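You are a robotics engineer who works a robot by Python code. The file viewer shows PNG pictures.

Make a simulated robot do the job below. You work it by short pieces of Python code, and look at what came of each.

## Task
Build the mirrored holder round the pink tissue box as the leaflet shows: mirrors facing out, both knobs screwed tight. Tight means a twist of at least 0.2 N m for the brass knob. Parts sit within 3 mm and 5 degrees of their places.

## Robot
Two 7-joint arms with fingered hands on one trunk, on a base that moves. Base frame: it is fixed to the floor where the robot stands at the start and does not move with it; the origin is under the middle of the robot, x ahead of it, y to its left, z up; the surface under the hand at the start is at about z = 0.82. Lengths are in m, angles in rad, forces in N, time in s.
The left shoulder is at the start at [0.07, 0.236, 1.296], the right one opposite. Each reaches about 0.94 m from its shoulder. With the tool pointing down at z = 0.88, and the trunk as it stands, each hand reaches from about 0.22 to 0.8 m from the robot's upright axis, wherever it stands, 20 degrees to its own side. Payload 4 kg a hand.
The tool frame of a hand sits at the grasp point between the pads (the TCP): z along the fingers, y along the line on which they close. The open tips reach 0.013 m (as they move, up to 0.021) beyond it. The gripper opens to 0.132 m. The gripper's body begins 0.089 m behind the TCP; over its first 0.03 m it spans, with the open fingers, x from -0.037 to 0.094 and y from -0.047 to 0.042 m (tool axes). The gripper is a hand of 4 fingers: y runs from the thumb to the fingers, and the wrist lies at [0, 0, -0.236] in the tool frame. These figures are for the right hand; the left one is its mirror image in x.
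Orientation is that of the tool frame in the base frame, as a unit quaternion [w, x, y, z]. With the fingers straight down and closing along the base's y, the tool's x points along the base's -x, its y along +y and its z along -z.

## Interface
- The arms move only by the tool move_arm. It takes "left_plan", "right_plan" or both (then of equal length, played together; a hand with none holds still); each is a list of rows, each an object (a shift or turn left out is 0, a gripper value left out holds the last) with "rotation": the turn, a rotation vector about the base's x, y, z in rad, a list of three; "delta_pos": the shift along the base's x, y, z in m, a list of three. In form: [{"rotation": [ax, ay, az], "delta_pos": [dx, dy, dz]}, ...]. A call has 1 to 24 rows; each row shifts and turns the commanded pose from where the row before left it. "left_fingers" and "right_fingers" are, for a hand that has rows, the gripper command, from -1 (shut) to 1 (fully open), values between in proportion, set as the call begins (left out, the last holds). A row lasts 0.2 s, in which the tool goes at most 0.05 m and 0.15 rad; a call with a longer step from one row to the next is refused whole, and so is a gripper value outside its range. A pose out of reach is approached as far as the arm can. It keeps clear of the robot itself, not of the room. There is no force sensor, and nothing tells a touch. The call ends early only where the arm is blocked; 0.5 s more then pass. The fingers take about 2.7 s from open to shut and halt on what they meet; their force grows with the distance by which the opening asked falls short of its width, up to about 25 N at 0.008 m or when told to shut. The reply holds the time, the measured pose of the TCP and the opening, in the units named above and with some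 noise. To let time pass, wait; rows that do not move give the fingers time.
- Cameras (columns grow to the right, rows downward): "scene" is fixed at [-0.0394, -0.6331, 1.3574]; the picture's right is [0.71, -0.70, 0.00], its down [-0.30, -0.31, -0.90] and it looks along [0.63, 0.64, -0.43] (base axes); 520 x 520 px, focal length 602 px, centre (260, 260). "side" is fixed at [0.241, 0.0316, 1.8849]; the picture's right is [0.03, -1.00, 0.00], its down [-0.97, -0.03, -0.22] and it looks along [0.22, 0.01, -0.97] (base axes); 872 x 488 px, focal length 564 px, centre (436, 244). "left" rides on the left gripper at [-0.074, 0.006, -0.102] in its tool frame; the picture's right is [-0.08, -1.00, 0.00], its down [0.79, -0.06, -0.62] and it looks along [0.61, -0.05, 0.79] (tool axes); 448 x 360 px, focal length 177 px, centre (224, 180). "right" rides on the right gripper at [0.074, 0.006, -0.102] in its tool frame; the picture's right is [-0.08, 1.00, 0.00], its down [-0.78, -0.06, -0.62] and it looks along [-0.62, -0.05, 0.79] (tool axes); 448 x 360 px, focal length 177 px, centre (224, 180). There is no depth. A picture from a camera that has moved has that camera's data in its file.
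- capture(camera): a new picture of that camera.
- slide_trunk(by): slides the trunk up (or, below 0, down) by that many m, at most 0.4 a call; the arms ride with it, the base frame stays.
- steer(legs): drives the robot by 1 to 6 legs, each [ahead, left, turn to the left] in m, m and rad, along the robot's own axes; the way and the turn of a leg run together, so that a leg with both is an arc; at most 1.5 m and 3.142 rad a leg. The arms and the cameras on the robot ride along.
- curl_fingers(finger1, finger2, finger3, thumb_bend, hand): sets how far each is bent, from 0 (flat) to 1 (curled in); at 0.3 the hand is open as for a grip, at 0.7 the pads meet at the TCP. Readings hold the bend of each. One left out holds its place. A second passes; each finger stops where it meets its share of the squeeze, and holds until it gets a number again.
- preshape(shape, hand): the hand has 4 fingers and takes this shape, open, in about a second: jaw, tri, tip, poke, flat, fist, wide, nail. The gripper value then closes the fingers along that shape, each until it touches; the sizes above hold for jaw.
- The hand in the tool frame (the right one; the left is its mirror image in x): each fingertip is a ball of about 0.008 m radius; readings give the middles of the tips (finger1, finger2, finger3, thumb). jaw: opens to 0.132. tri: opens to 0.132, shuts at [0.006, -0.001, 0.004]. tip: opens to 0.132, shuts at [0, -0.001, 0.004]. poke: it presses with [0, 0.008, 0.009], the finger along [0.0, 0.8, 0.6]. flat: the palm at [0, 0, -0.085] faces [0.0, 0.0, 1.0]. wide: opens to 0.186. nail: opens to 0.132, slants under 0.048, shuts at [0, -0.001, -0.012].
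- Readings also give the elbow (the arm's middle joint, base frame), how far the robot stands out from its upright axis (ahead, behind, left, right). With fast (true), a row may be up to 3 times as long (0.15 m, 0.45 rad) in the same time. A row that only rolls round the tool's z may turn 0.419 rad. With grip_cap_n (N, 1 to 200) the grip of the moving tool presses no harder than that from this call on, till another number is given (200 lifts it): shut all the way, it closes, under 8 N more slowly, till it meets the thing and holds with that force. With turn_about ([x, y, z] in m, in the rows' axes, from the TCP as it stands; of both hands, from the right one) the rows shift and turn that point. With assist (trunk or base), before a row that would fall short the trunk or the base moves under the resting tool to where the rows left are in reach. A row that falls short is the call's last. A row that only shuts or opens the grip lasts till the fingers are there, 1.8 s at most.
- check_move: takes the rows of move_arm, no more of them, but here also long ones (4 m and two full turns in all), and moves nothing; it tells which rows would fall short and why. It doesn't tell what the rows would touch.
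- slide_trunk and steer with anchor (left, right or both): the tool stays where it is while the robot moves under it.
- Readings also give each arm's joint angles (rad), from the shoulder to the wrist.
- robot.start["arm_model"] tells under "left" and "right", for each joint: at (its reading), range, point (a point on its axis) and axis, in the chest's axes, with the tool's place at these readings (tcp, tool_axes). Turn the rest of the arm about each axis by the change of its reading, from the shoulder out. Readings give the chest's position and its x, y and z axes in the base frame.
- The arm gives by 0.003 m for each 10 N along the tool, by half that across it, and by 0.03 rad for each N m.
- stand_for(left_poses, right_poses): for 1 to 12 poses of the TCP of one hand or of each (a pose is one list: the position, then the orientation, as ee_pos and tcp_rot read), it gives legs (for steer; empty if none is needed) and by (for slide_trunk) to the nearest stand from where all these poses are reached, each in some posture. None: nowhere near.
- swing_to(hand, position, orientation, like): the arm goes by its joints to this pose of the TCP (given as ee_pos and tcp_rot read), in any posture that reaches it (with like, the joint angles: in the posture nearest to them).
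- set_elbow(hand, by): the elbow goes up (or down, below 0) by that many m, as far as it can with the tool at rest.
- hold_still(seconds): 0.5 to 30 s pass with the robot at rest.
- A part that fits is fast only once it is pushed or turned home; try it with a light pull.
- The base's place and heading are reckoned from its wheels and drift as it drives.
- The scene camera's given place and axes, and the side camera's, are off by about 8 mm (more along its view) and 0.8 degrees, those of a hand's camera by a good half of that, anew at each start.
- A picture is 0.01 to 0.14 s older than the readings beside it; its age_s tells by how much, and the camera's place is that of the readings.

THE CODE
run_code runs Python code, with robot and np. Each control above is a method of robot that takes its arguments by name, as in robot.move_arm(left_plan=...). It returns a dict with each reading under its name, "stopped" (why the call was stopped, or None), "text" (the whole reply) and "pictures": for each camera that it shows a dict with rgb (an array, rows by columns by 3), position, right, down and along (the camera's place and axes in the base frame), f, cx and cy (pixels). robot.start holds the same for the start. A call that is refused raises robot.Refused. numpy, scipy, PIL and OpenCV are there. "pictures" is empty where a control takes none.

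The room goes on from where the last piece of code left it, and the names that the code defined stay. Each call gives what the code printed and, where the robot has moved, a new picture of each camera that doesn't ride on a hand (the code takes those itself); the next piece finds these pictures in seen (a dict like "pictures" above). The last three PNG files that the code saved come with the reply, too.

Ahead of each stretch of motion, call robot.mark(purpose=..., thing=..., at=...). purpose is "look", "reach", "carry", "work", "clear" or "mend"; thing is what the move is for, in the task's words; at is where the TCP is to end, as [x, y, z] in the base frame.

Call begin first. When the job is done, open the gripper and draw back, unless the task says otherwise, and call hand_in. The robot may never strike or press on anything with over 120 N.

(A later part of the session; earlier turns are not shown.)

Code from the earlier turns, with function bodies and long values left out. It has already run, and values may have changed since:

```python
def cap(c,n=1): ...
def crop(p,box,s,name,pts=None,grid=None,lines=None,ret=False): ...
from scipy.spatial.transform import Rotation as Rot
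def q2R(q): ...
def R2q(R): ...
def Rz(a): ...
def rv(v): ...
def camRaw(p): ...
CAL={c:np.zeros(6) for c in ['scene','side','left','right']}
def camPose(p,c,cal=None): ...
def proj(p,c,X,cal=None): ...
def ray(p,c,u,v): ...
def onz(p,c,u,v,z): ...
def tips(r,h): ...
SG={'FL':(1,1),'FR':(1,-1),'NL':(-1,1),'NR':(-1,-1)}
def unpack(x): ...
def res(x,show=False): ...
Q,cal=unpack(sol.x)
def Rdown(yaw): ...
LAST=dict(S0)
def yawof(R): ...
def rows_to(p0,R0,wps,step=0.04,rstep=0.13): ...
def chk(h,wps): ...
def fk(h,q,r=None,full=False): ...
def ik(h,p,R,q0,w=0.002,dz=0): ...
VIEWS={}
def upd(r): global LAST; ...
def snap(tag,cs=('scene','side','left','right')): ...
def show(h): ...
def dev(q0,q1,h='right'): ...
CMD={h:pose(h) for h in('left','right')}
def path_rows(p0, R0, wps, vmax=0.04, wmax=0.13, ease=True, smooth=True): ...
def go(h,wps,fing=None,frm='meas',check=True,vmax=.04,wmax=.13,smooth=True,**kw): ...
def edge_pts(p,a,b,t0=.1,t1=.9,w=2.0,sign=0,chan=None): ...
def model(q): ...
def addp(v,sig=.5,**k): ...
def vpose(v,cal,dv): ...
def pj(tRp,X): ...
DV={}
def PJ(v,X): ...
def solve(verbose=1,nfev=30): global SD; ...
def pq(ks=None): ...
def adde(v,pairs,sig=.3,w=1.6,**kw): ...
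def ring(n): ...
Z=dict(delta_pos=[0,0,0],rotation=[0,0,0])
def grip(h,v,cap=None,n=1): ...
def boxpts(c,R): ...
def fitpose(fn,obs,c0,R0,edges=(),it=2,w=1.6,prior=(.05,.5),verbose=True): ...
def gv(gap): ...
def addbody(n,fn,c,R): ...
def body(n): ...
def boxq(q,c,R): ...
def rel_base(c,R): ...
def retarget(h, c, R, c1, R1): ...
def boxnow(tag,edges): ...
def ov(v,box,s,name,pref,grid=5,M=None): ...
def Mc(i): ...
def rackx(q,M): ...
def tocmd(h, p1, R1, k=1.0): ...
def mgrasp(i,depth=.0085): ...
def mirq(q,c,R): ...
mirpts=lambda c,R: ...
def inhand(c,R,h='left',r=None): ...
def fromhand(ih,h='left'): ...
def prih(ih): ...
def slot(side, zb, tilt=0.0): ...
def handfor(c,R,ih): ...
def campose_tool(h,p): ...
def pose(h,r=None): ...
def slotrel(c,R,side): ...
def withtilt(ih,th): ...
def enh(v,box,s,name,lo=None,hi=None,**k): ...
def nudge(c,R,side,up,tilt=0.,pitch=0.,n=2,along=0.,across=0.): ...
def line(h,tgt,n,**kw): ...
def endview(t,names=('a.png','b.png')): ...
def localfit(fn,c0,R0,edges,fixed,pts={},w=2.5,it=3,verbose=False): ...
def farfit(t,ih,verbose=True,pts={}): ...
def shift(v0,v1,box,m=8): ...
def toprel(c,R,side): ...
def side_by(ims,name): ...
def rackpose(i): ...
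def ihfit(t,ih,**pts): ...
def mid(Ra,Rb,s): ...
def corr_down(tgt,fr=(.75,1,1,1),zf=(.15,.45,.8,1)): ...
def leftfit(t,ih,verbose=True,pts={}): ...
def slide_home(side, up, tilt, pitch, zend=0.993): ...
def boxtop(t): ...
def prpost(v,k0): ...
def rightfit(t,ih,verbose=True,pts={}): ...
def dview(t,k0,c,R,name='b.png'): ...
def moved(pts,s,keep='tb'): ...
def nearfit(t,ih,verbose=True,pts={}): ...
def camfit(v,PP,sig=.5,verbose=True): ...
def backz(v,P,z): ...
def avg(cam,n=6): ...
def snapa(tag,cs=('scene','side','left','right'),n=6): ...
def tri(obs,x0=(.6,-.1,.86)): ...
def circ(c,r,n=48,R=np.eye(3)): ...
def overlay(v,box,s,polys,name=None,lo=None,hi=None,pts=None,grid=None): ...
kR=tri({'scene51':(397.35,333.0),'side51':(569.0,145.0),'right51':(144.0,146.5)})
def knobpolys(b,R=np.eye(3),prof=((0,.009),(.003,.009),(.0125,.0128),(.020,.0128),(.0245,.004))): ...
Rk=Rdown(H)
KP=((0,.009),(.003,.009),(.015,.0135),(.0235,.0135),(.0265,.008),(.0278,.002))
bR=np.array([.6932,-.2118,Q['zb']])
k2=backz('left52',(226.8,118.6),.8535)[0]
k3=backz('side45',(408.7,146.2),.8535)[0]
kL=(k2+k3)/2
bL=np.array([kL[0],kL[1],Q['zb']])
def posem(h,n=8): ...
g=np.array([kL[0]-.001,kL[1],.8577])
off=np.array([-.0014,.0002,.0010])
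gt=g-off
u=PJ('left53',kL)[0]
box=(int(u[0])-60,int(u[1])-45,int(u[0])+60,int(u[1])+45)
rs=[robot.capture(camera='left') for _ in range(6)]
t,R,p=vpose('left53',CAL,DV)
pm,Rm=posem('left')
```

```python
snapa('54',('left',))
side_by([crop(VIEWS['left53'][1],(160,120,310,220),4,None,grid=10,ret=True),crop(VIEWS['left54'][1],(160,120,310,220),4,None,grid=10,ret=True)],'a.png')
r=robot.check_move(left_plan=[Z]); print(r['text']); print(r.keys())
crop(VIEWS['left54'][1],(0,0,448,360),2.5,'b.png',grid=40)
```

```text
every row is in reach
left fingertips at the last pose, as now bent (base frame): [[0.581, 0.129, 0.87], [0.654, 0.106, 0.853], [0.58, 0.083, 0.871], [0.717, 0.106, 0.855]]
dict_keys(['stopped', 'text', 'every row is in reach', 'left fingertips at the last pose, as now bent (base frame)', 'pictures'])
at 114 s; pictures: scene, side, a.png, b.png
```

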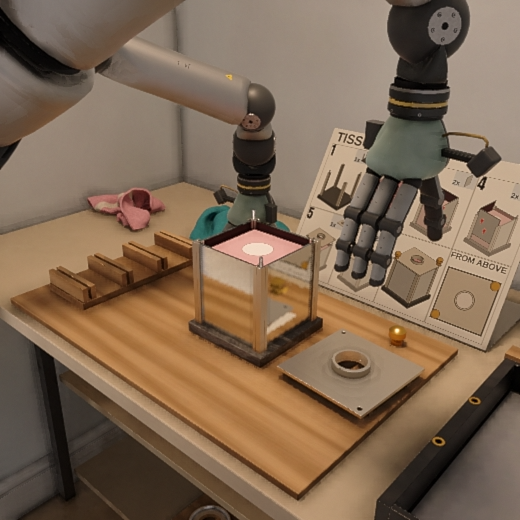

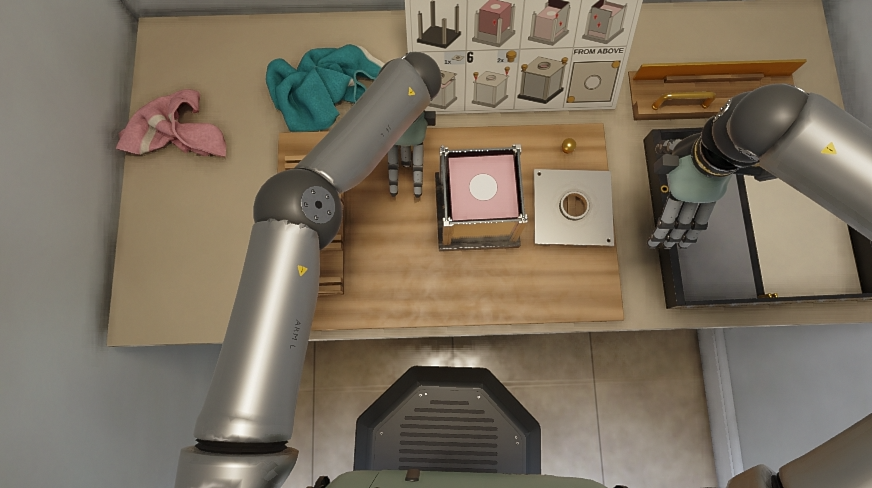

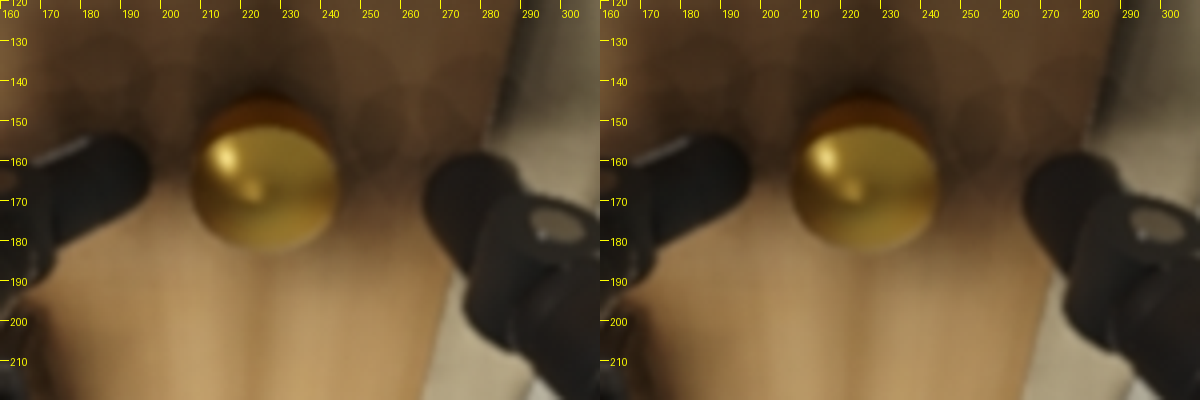

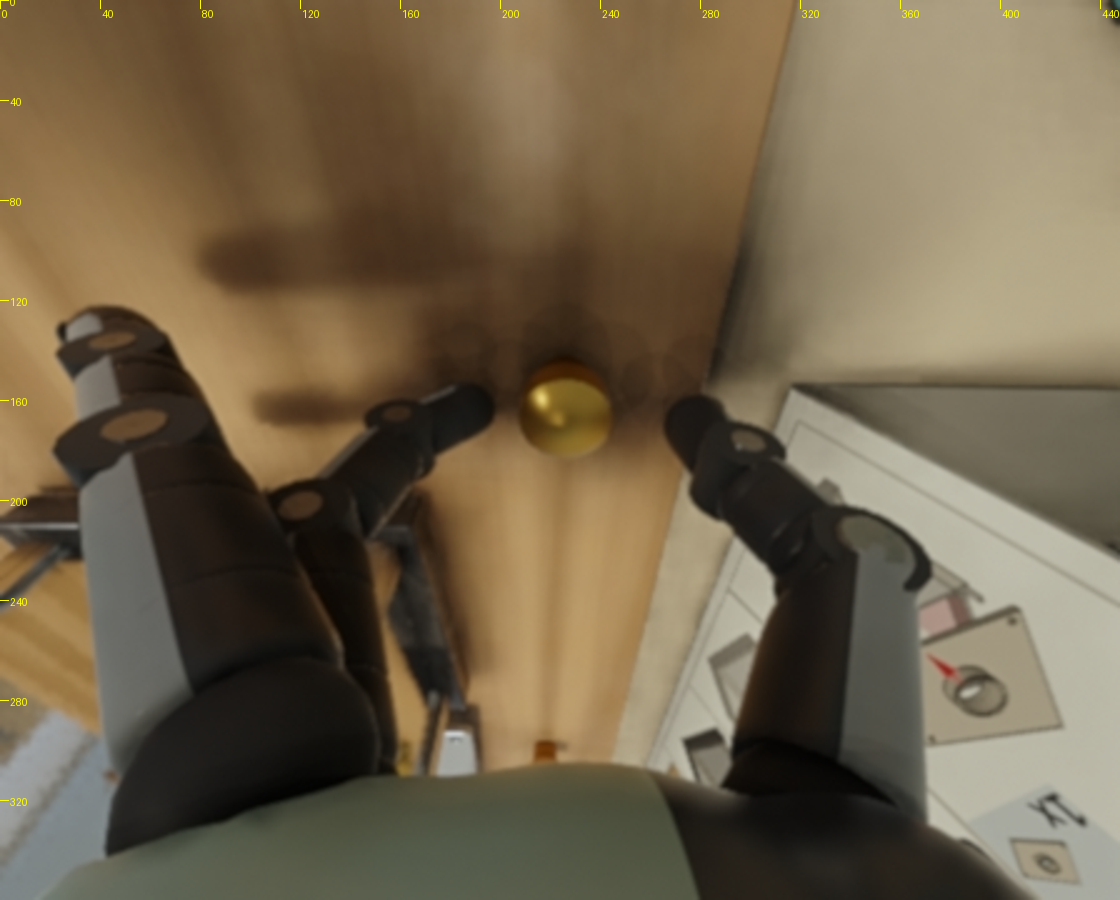

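```python
r=upd(robot.move_arm(left_plan=[dict(delta_pos=[-.0012,0,-.0004],rotation=[0,0,0]),Z],left_fingers=gv(.031),grip_cap_n=5))
CMD['left']=(CMD['left'][0]+[-.0012,0,-.0004],CMD['left'][1]); print(r['left_fingertips'],r['left_finger_gap'],r['clock'])
snap('55',('left',))
crop(VIEWS['left55'][1],(180,125,280,205),8,'a.png',grid=10)
print(posem('left')[0])
```

```text
[[-0.0227, 0.0993, -0.0093], [-0.0004, 0.0228, 0.0053], [0.0235, 0.1029, -0.0122], [-0.0002, -0.0268, 0.0027]] 0.0326 115.8
[0.6797 0.1054 0.8585]
at 116 s; pictures: scene, side, a.png
```

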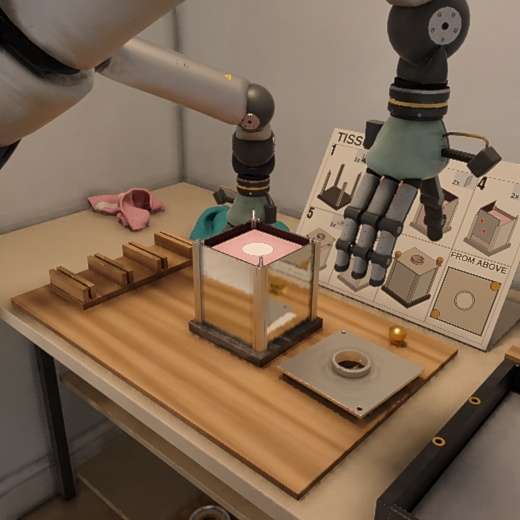

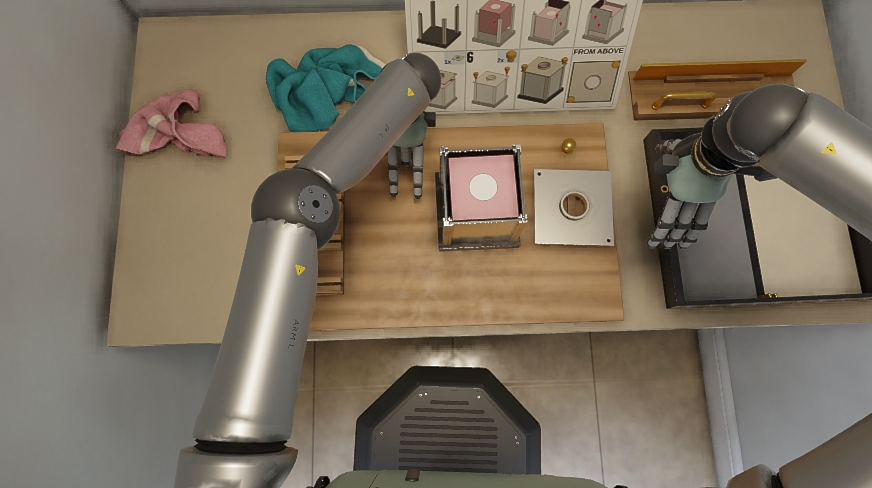

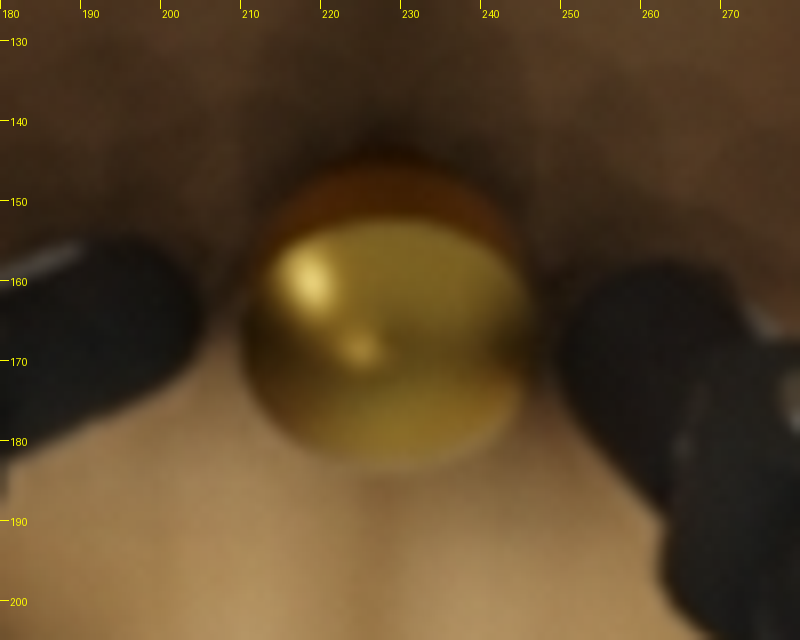

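```python
r=grip('left',-1,7)
snapa('56',('left',))
side_by([crop(VIEWS['left55'][1],(190,130,270,200),8,None,grid=10,ret=True),crop(VIEWS['left56'][1],(190,130,270,200),8,None,grid=10,ret=True)],'a.png')
print(posem('left')[0])
```

```text
left [0.6799 0.1055 0.8586] yaw 1.5713 z [-0.0001  0.0025 -1.    ] gap 0.0234 q [1.564, -0.016, -2.276, 0.71, -1.058, 0.504, -0.705] t 117.1 stopped None
[0.15, 0.64, 0.1, 0.62] [[-0.0233, 0.0873, -0.0006], [-0.0006, 0.0178, 0.0047], [0.0227, 0.094, -0.0053], [0.0001, -0.0212, 0.003]]
[0.6799 0.1055 0.8586]
at 117 s; pictures: scene, side, a.png
```

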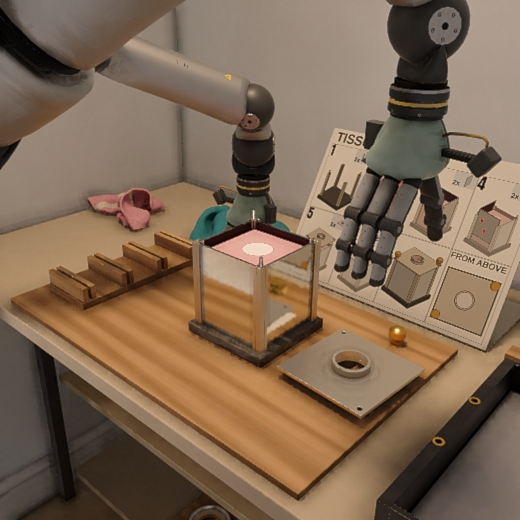

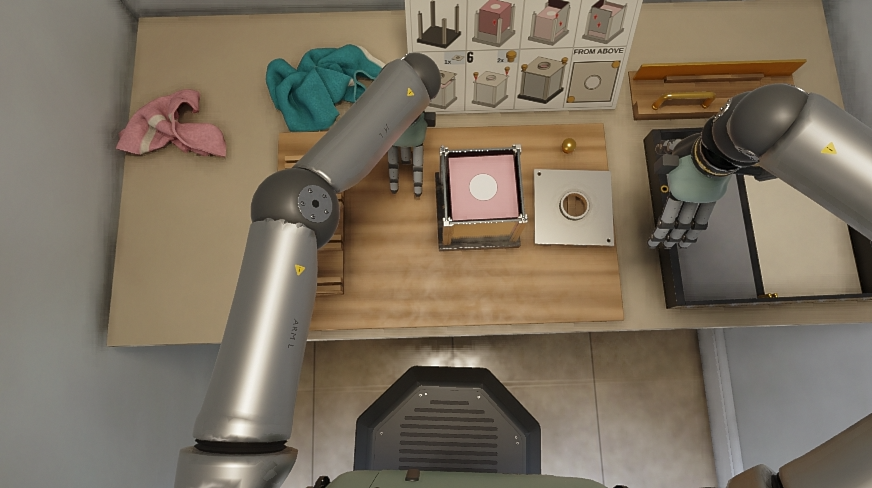

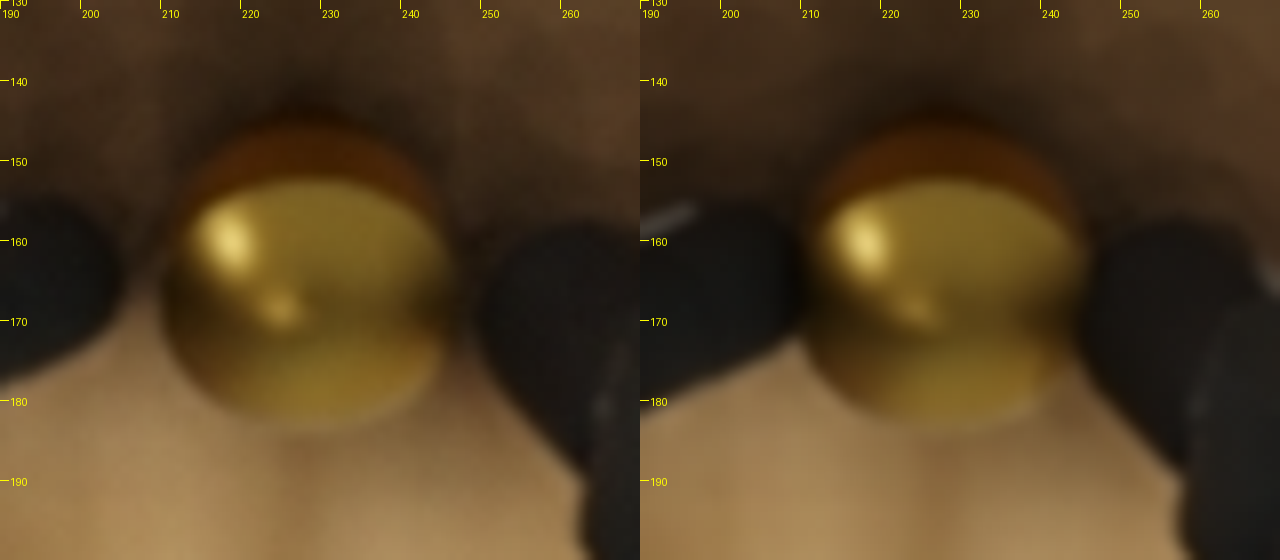

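```python
pm,Rm=posem('left'); KIH=Rm.T@(np.array([.6828,.1059,Q['zb']])-pm); print('knob foot in hand',KIH)
p,R0=CMD['left']; hov=np.array([.627,.112,1.0])
robot.mark(purpose='carry',thing='left brass knob',at=hov.tolist())
r=go('left',[(p+[0,0,.03],R0),(np.array([.655,.11,.96]),R0),(hov,R0)],frm='cmd',vmax=.035,grip_cap_n=10)
snapa('57')
print(LAST['left_fingertips'])
MM=model(Q)
crop(VIEWS['left57'][1],(0,0,448,360),2.5,'a.png',grid=40,pts=PJ('left57',[MM['stFL'],MM['sbFL'],MM['stNR']]))
side_by([crop(VIEWS['left56'][1],(190,130,270,200),8,None,grid=10,ret=True),crop(VIEWS['left57'][1],(190,130,270,200),8,None,grid=10,ret=True)],'b.png')
crop(VIEWS['scene57'][1],(170,160,330,290),7,'c.png',grid=10)
```

```text
knob foot in hand [-0.0004 -0.0029  0.0244]
6 rows; err mm [-0.6875 -0.663   2.664 ] mrad [3.1766 0.4214 2.1164]
left [0.6263 0.1113 1.0027] yaw 1.5729 z [-0.0004  0.0032 -1.    ] gap 0.0223 q [1.869, 0.243, -2.056, 1.274, -1.26, 0.391, -0.546] t 119.6 stopped None
[[-0.0235, 0.0835, 0.0024], [-0.0006, 0.0178, 0.0047], [0.0232, 0.0782, 0.0028], [-0.0001, -0.0211, 0.0042]]
at 120 s; pictures: scene, side, a.png, b.png, c.png
```

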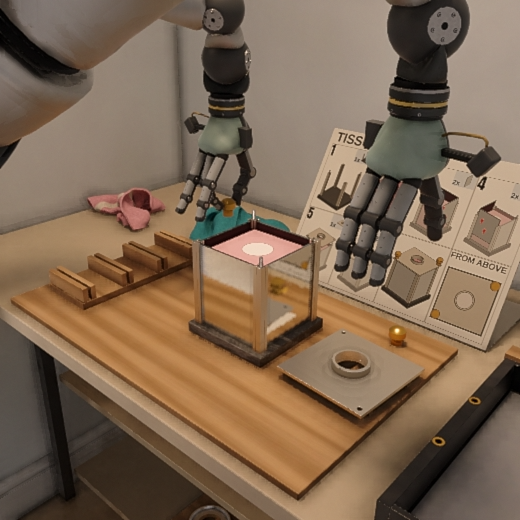

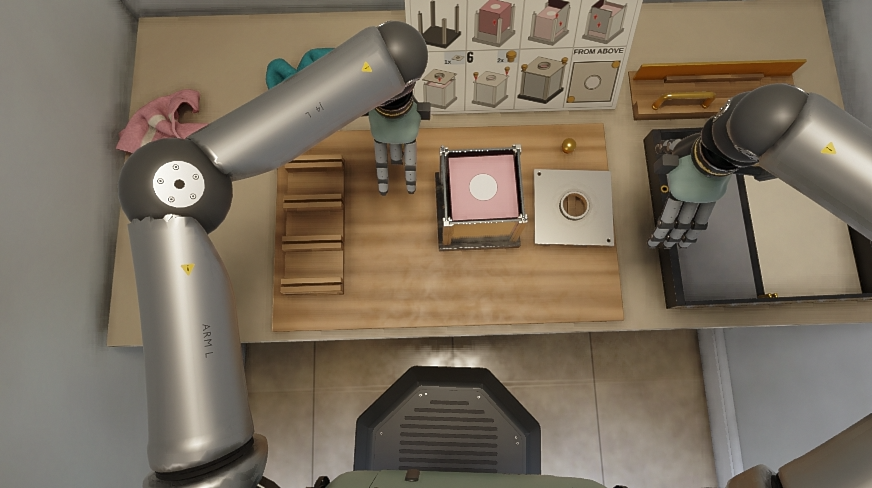

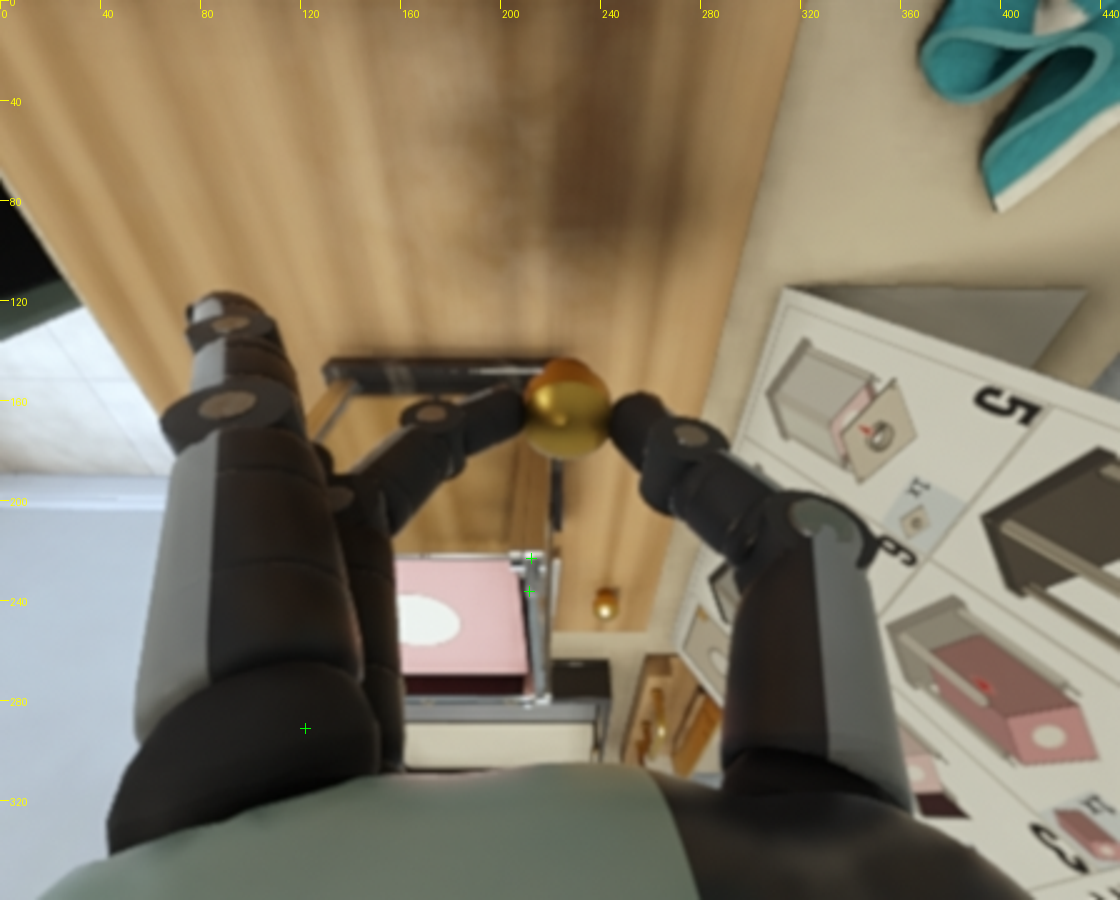

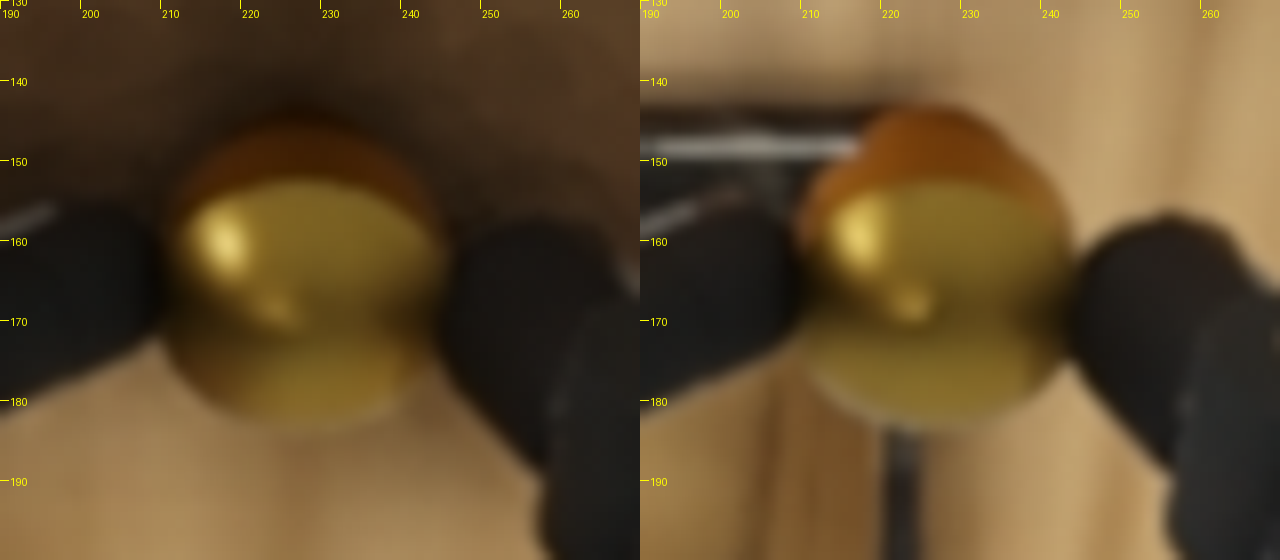

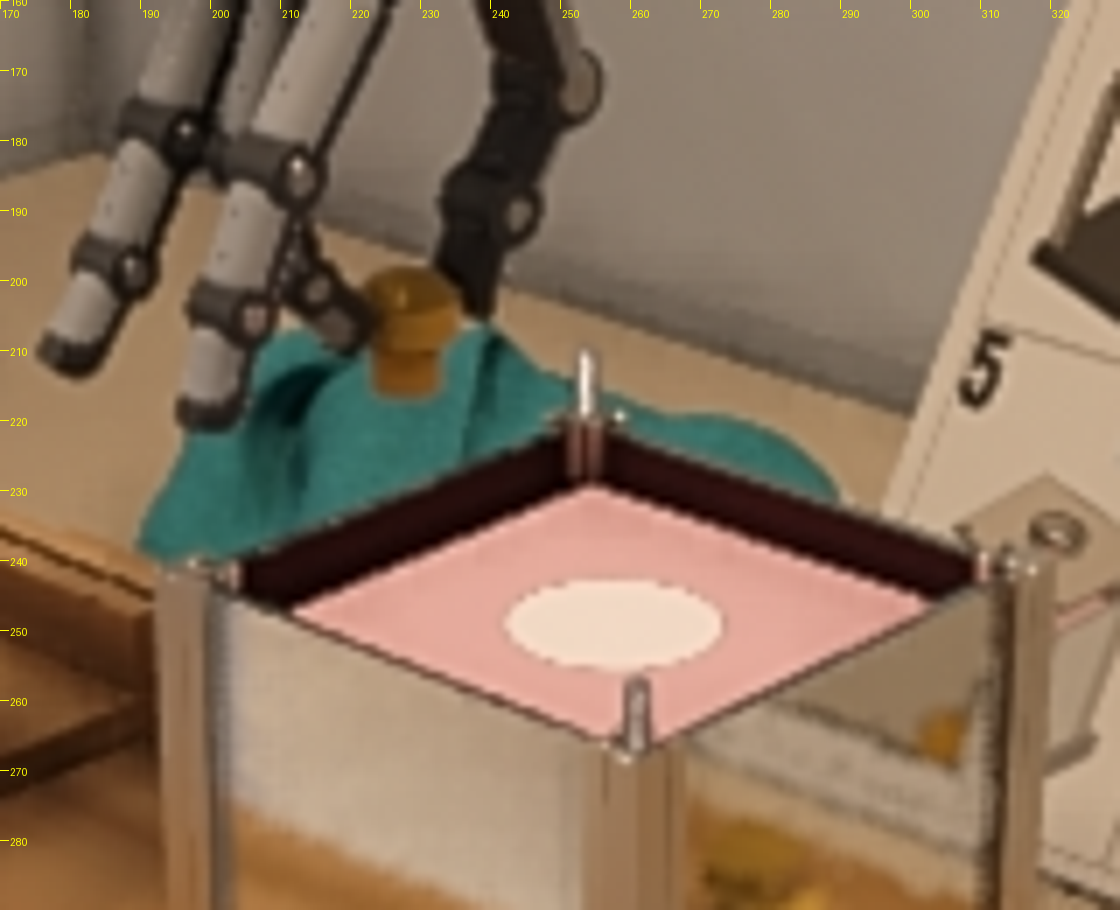

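```python
pm,Rm=posem('right'); CMD['right']=(pm,Rm); print(pm,yawof(Rm))
Rl=Rdown(1.36); lc=np.array([.5674,-.2172,.8526])
gl=lc+Rl@[0,.001,0]+[0,0,.0135]
robot.mark(purpose='reach',thing='lid',at=gl.tolist())
r=go('right',[(np.array([.553,-.24,1.0]),mid(Rm,Rl,.7)),(gl+[0,0,.06],Rl),(gl+[0,0,.028],Rl)],fing=gv(.068),frm='cmd',vmax=.03)
snapa('58')
print(LAST['right_fingertips'])
pm,Rm=posem('right'); print(pm-CMD['right'][0],Rot.from_matrix(Rm@Rl.T).as_rotvec())
def lidpts(c,R):
    M={}
    for k,(i,j) in SG.items():
        M['Lt'+k]=c+R@[i*.075,j*.075,0]; M['Lb'+k]=c+R@[i*.075,j*.075,-.004]; M['Lh'+k]=c+R@[i*.065,j*.065,0]; M['Lg'+k]=c+R@[i*.065,j*.065,-.004]
    M['Lc']=c+R@[0,0,.012]
    return M
def lidpolys(c,R):
    M=lidpts(c,R)
    return [circ(M['Lc'],.0275,R=R),circ(M['Lc'],.023,R=R),[M['Lt'+k] for k in('NL','FL','FR','NR')],circ(M['LhNR'],.0035,R=R,n=20),circ(M['LhFL'],.0035,R=R,n=20)]
overlay('right58',(0,0,448,360),3,lidpolys(lc,np.eye(3)),'a.png',grid=40)
```

```text
[ 0.5201 -0.3016  1.0806] 1.5674767122237427
9 rows; err mm [-0.8714  0.8874 -1.3585] mrad [-1.9849 -3.9257  4.9053]
right [ 0.5656 -0.2161  0.8927] yaw 1.3649 z [ 0.0039 -0.002  -1.    ] gap 0.0687 q [1.778, 0.532, -2.199, 1.59, -1.045, 0.161, -0.319] t 121.9 stopped None
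[[0.0228, 0.0425, 0.0046], [-0.0003, 0.0418, 0.0053], [-0.0226, 0.0428, 0.0046], [-0.0002, -0.0447, 0.0038]]
[-0.0009  0.0009 -0.0014] [-0.002  -0.0039  0.0049]
at 122 s; pictures: scene, side, a.png
```

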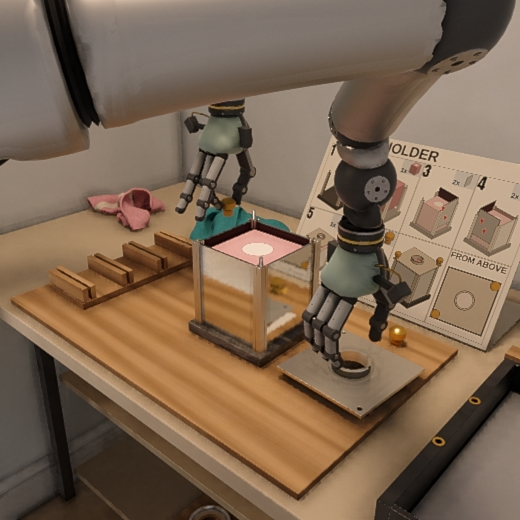

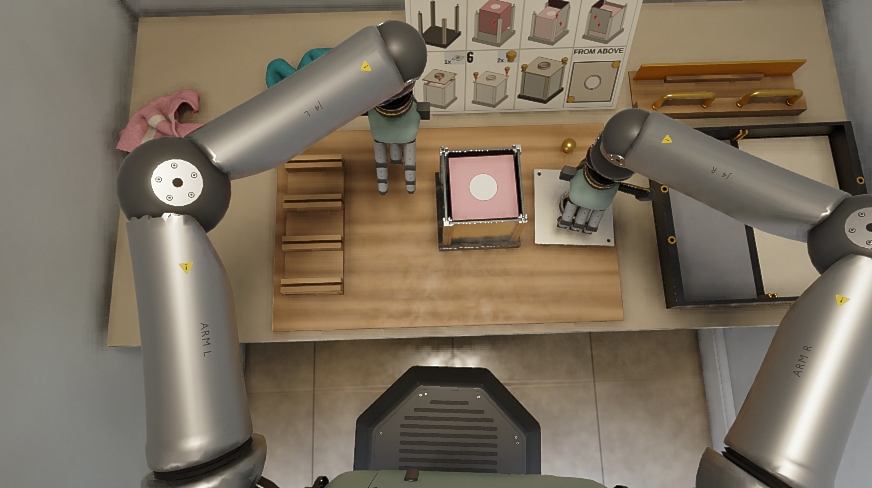

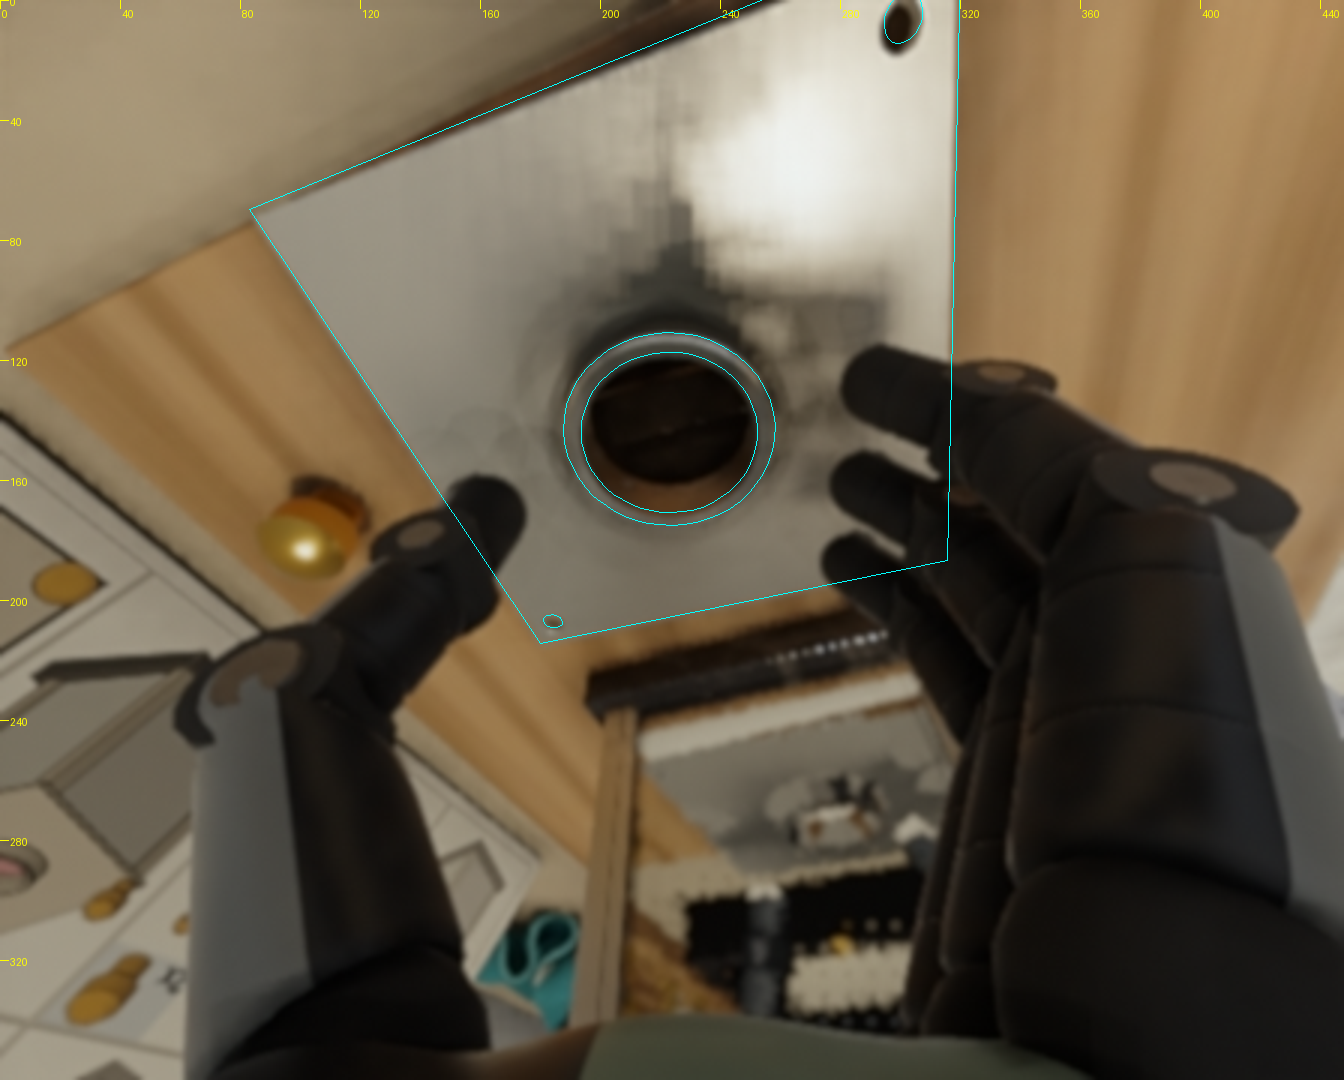

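```python
def circ_edges(v,c,R,r,angs,w=2.5,sign=0):
    out=[]
    for a in angs:
        A,B=PJ(v,[c+R@[r*np.cos(a-.12),r*np.sin(a-.12),0],c+R@[r*np.cos(a+.12),r*np.sin(a+.12),0]])
        P=edge_pts(VIEWS[v][1],A,B,.2,.8,w=w,sign=sign)
        if len(P): out.append(P.mean(0))
    return np.array(out)
c,R=fitpose(lidpts,{},lc,np.eye(3),edges={'right58':['LtFR LtNR .1 .8','LtFR LtFL .05 .5','LtFL LtNL .1 .6','LtNR LtNL .1 .4']},w=3,it=3,prior=(.003,.002))
print(c,Rot.from_matrix(R).as_rotvec())
pv,Rv=pose('right','58'); print('lid in hand',Rv.T@(c-pv))
tips=[pv+Rv@x for x in LAST['right_fingertips']]
t,Rc,_=vpose('right58',CAL,DV)
def ballpoly(x,r,t):
    d=(x-t)/np.linalg.norm(x-t); e=np.cross(d,[0,0,1.]); e/=np.linalg.norm(e); return circ(x,r,R=np.c_[e,np.cross(d,e),d])
overlay('right58',(130,90,320,230),7,lidpolys(c,R)+[ballpoly(x,.008,t) for x in tips],'a.png',grid=10)
overlay('scene58',(295,290,405,390),10,[ballpoly(x,.008,vpose('scene58',CAL,DV)[0]) for x in tips],'b.png',grid=10)
```

```text
right58 LtFR LtNR [ 0.1 -0.1  0.  -0.  -0. ]
   right58 LtFR LtFL [-0.   0.   0.  -0.  -0.1  0. ]
   right58 LtFL LtNL [ 0.1 -0.   0.  -0.1  0.   0. ]
   right58 LtNR LtNL [ 0.1  0.  -0.1 -0.1  0. ]
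sd [0.1258 0.0635 0.1135 1.4205 1.9454 1.5621]
[ 0.5679 -0.216   0.8524] [ 0.0002 -0.      0.0007]
lid in hand [-0.0006 -0.0021  0.0404]
at 122 s; pictures: a.png, b.png
```

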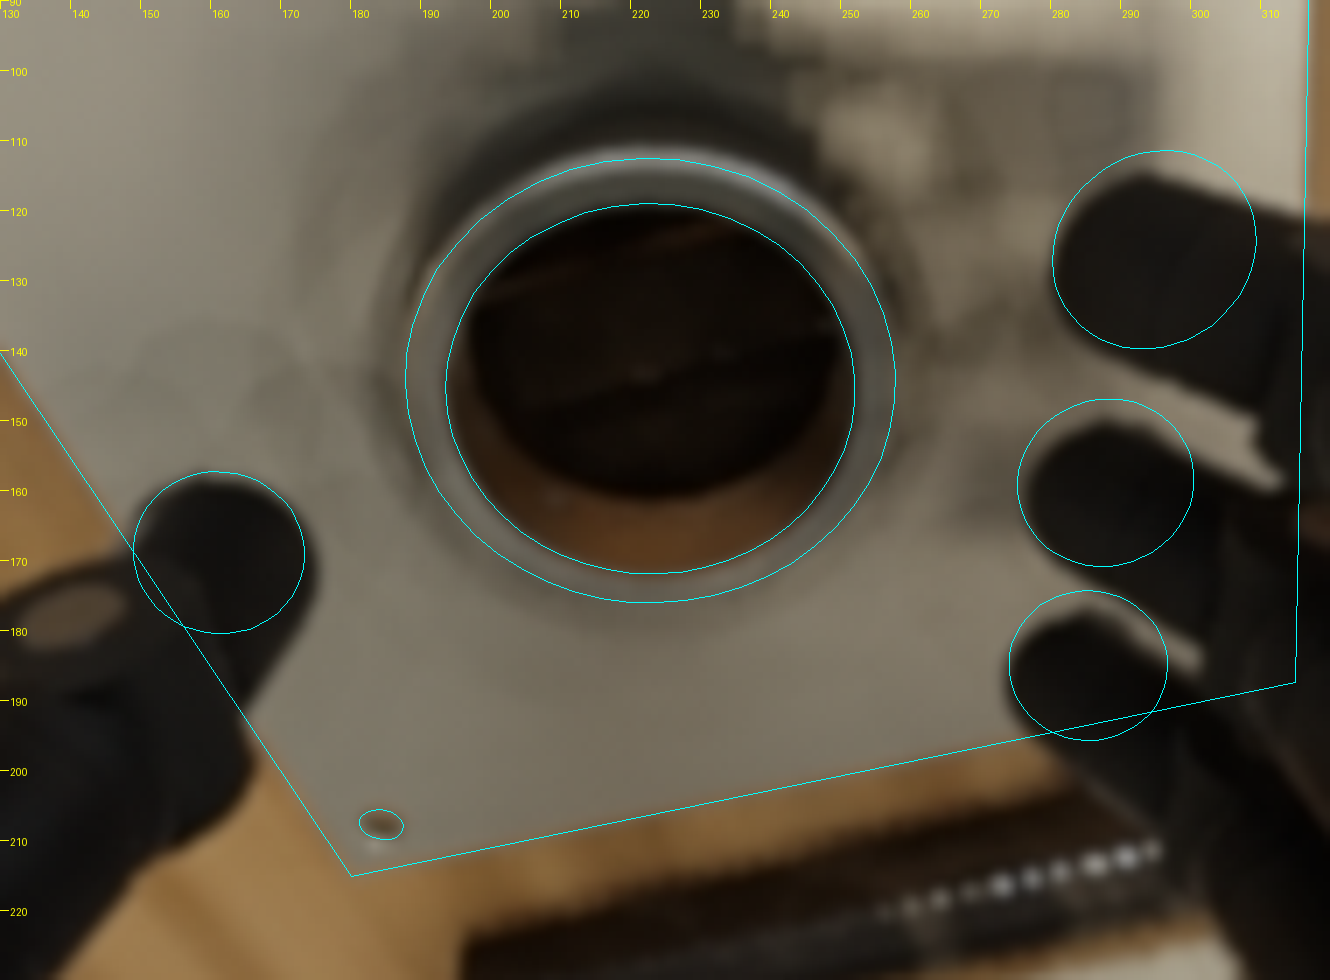

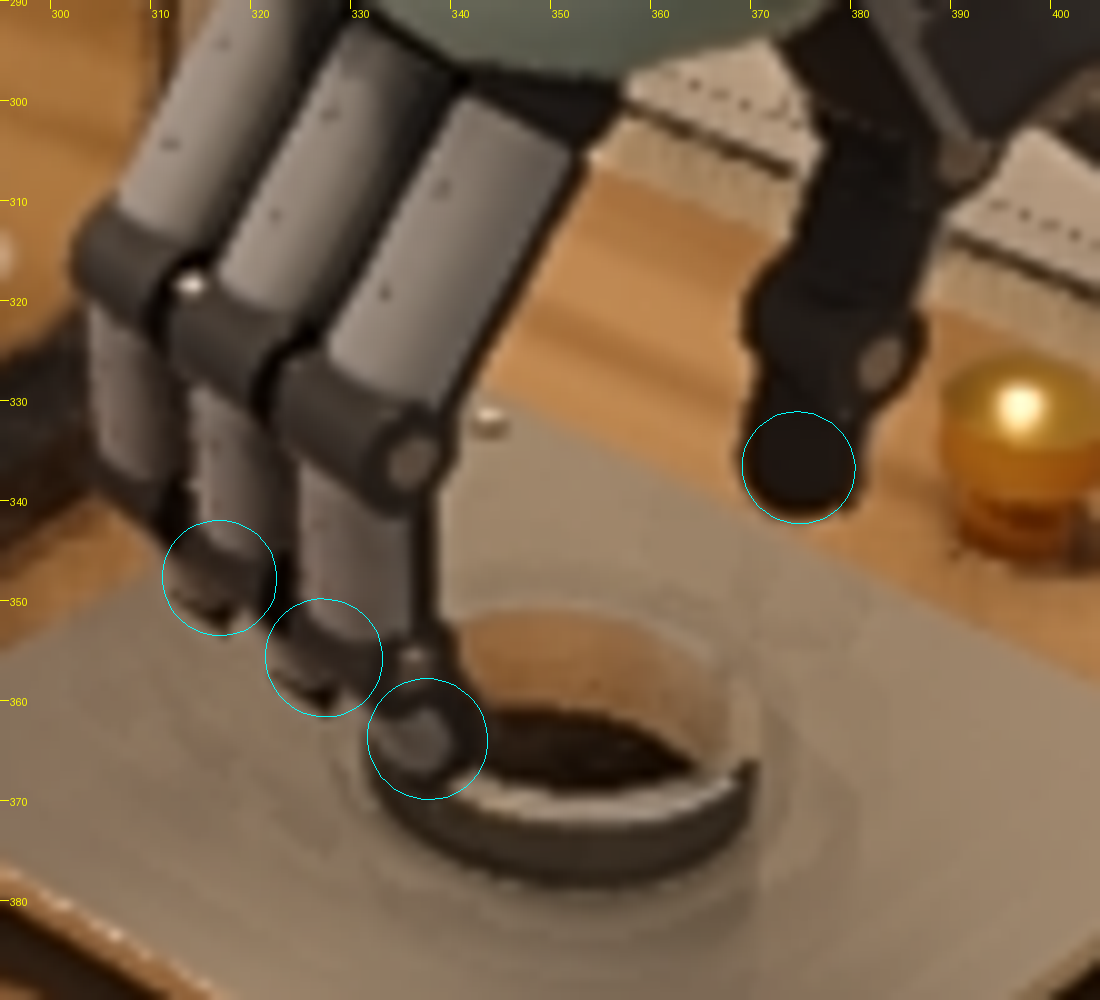

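```python
p,R0=CMD['right']
r=go('right',[(p+[.0007,0,-.02],R0),(p+[.0007,0,-.0276],R0)],fing=gv(.062),frm='cmd',vmax=.008)
snapa('59',('right','scene'))
print(LAST['right_fingertips'])
c,R=fitpose(lidpts,{},lc,np.eye(3),edges={'right59':['LtFR LtNR .1 .8','LtFR LtFL .05 .4','LtFL LtNL .15 .5','LtNR LtNL .05 .3']},w=3,it=3,prior=(.003,.002),verbose=False)
pv,Rv=pose('right','59'); print('lid in hand',Rv.T@(c-pv),c)
overlay('right59',(0,0,448,360),3,lidpolys(c,R),'a.png',grid=40)
crop(VIEWS['scene59'][1],(295,310,405,400),10,'b.png',grid=10)
```

```text
5 rows; err mm [-0.119   0.2263 -1.4923] mrad [-0.683  -2.6909  5.2008]
right [ 0.567  -0.2168  0.865 ] yaw 1.3652 z [ 0.0027 -0.0007 -1.    ] gap 0.0616 q [1.744, 0.51, -2.236, 1.553, -0.991, 0.15, -0.323] t 123.4 stopped None
[[0.0234, 0.0388, 0.0054], [0.0003, 0.0385, 0.0055], [-0.022, 0.0389, 0.0054], [-0.0003, -0.0393, 0.0033]]
sd [0.1596 0.1617 0.1169 1.9073 1.9821 1.9596]
lid in hand [-0.0002 -0.001   0.0129] [ 0.5681 -0.2168  0.8521]
at 123 s; pictures: scene, side, a.png, b.png
```

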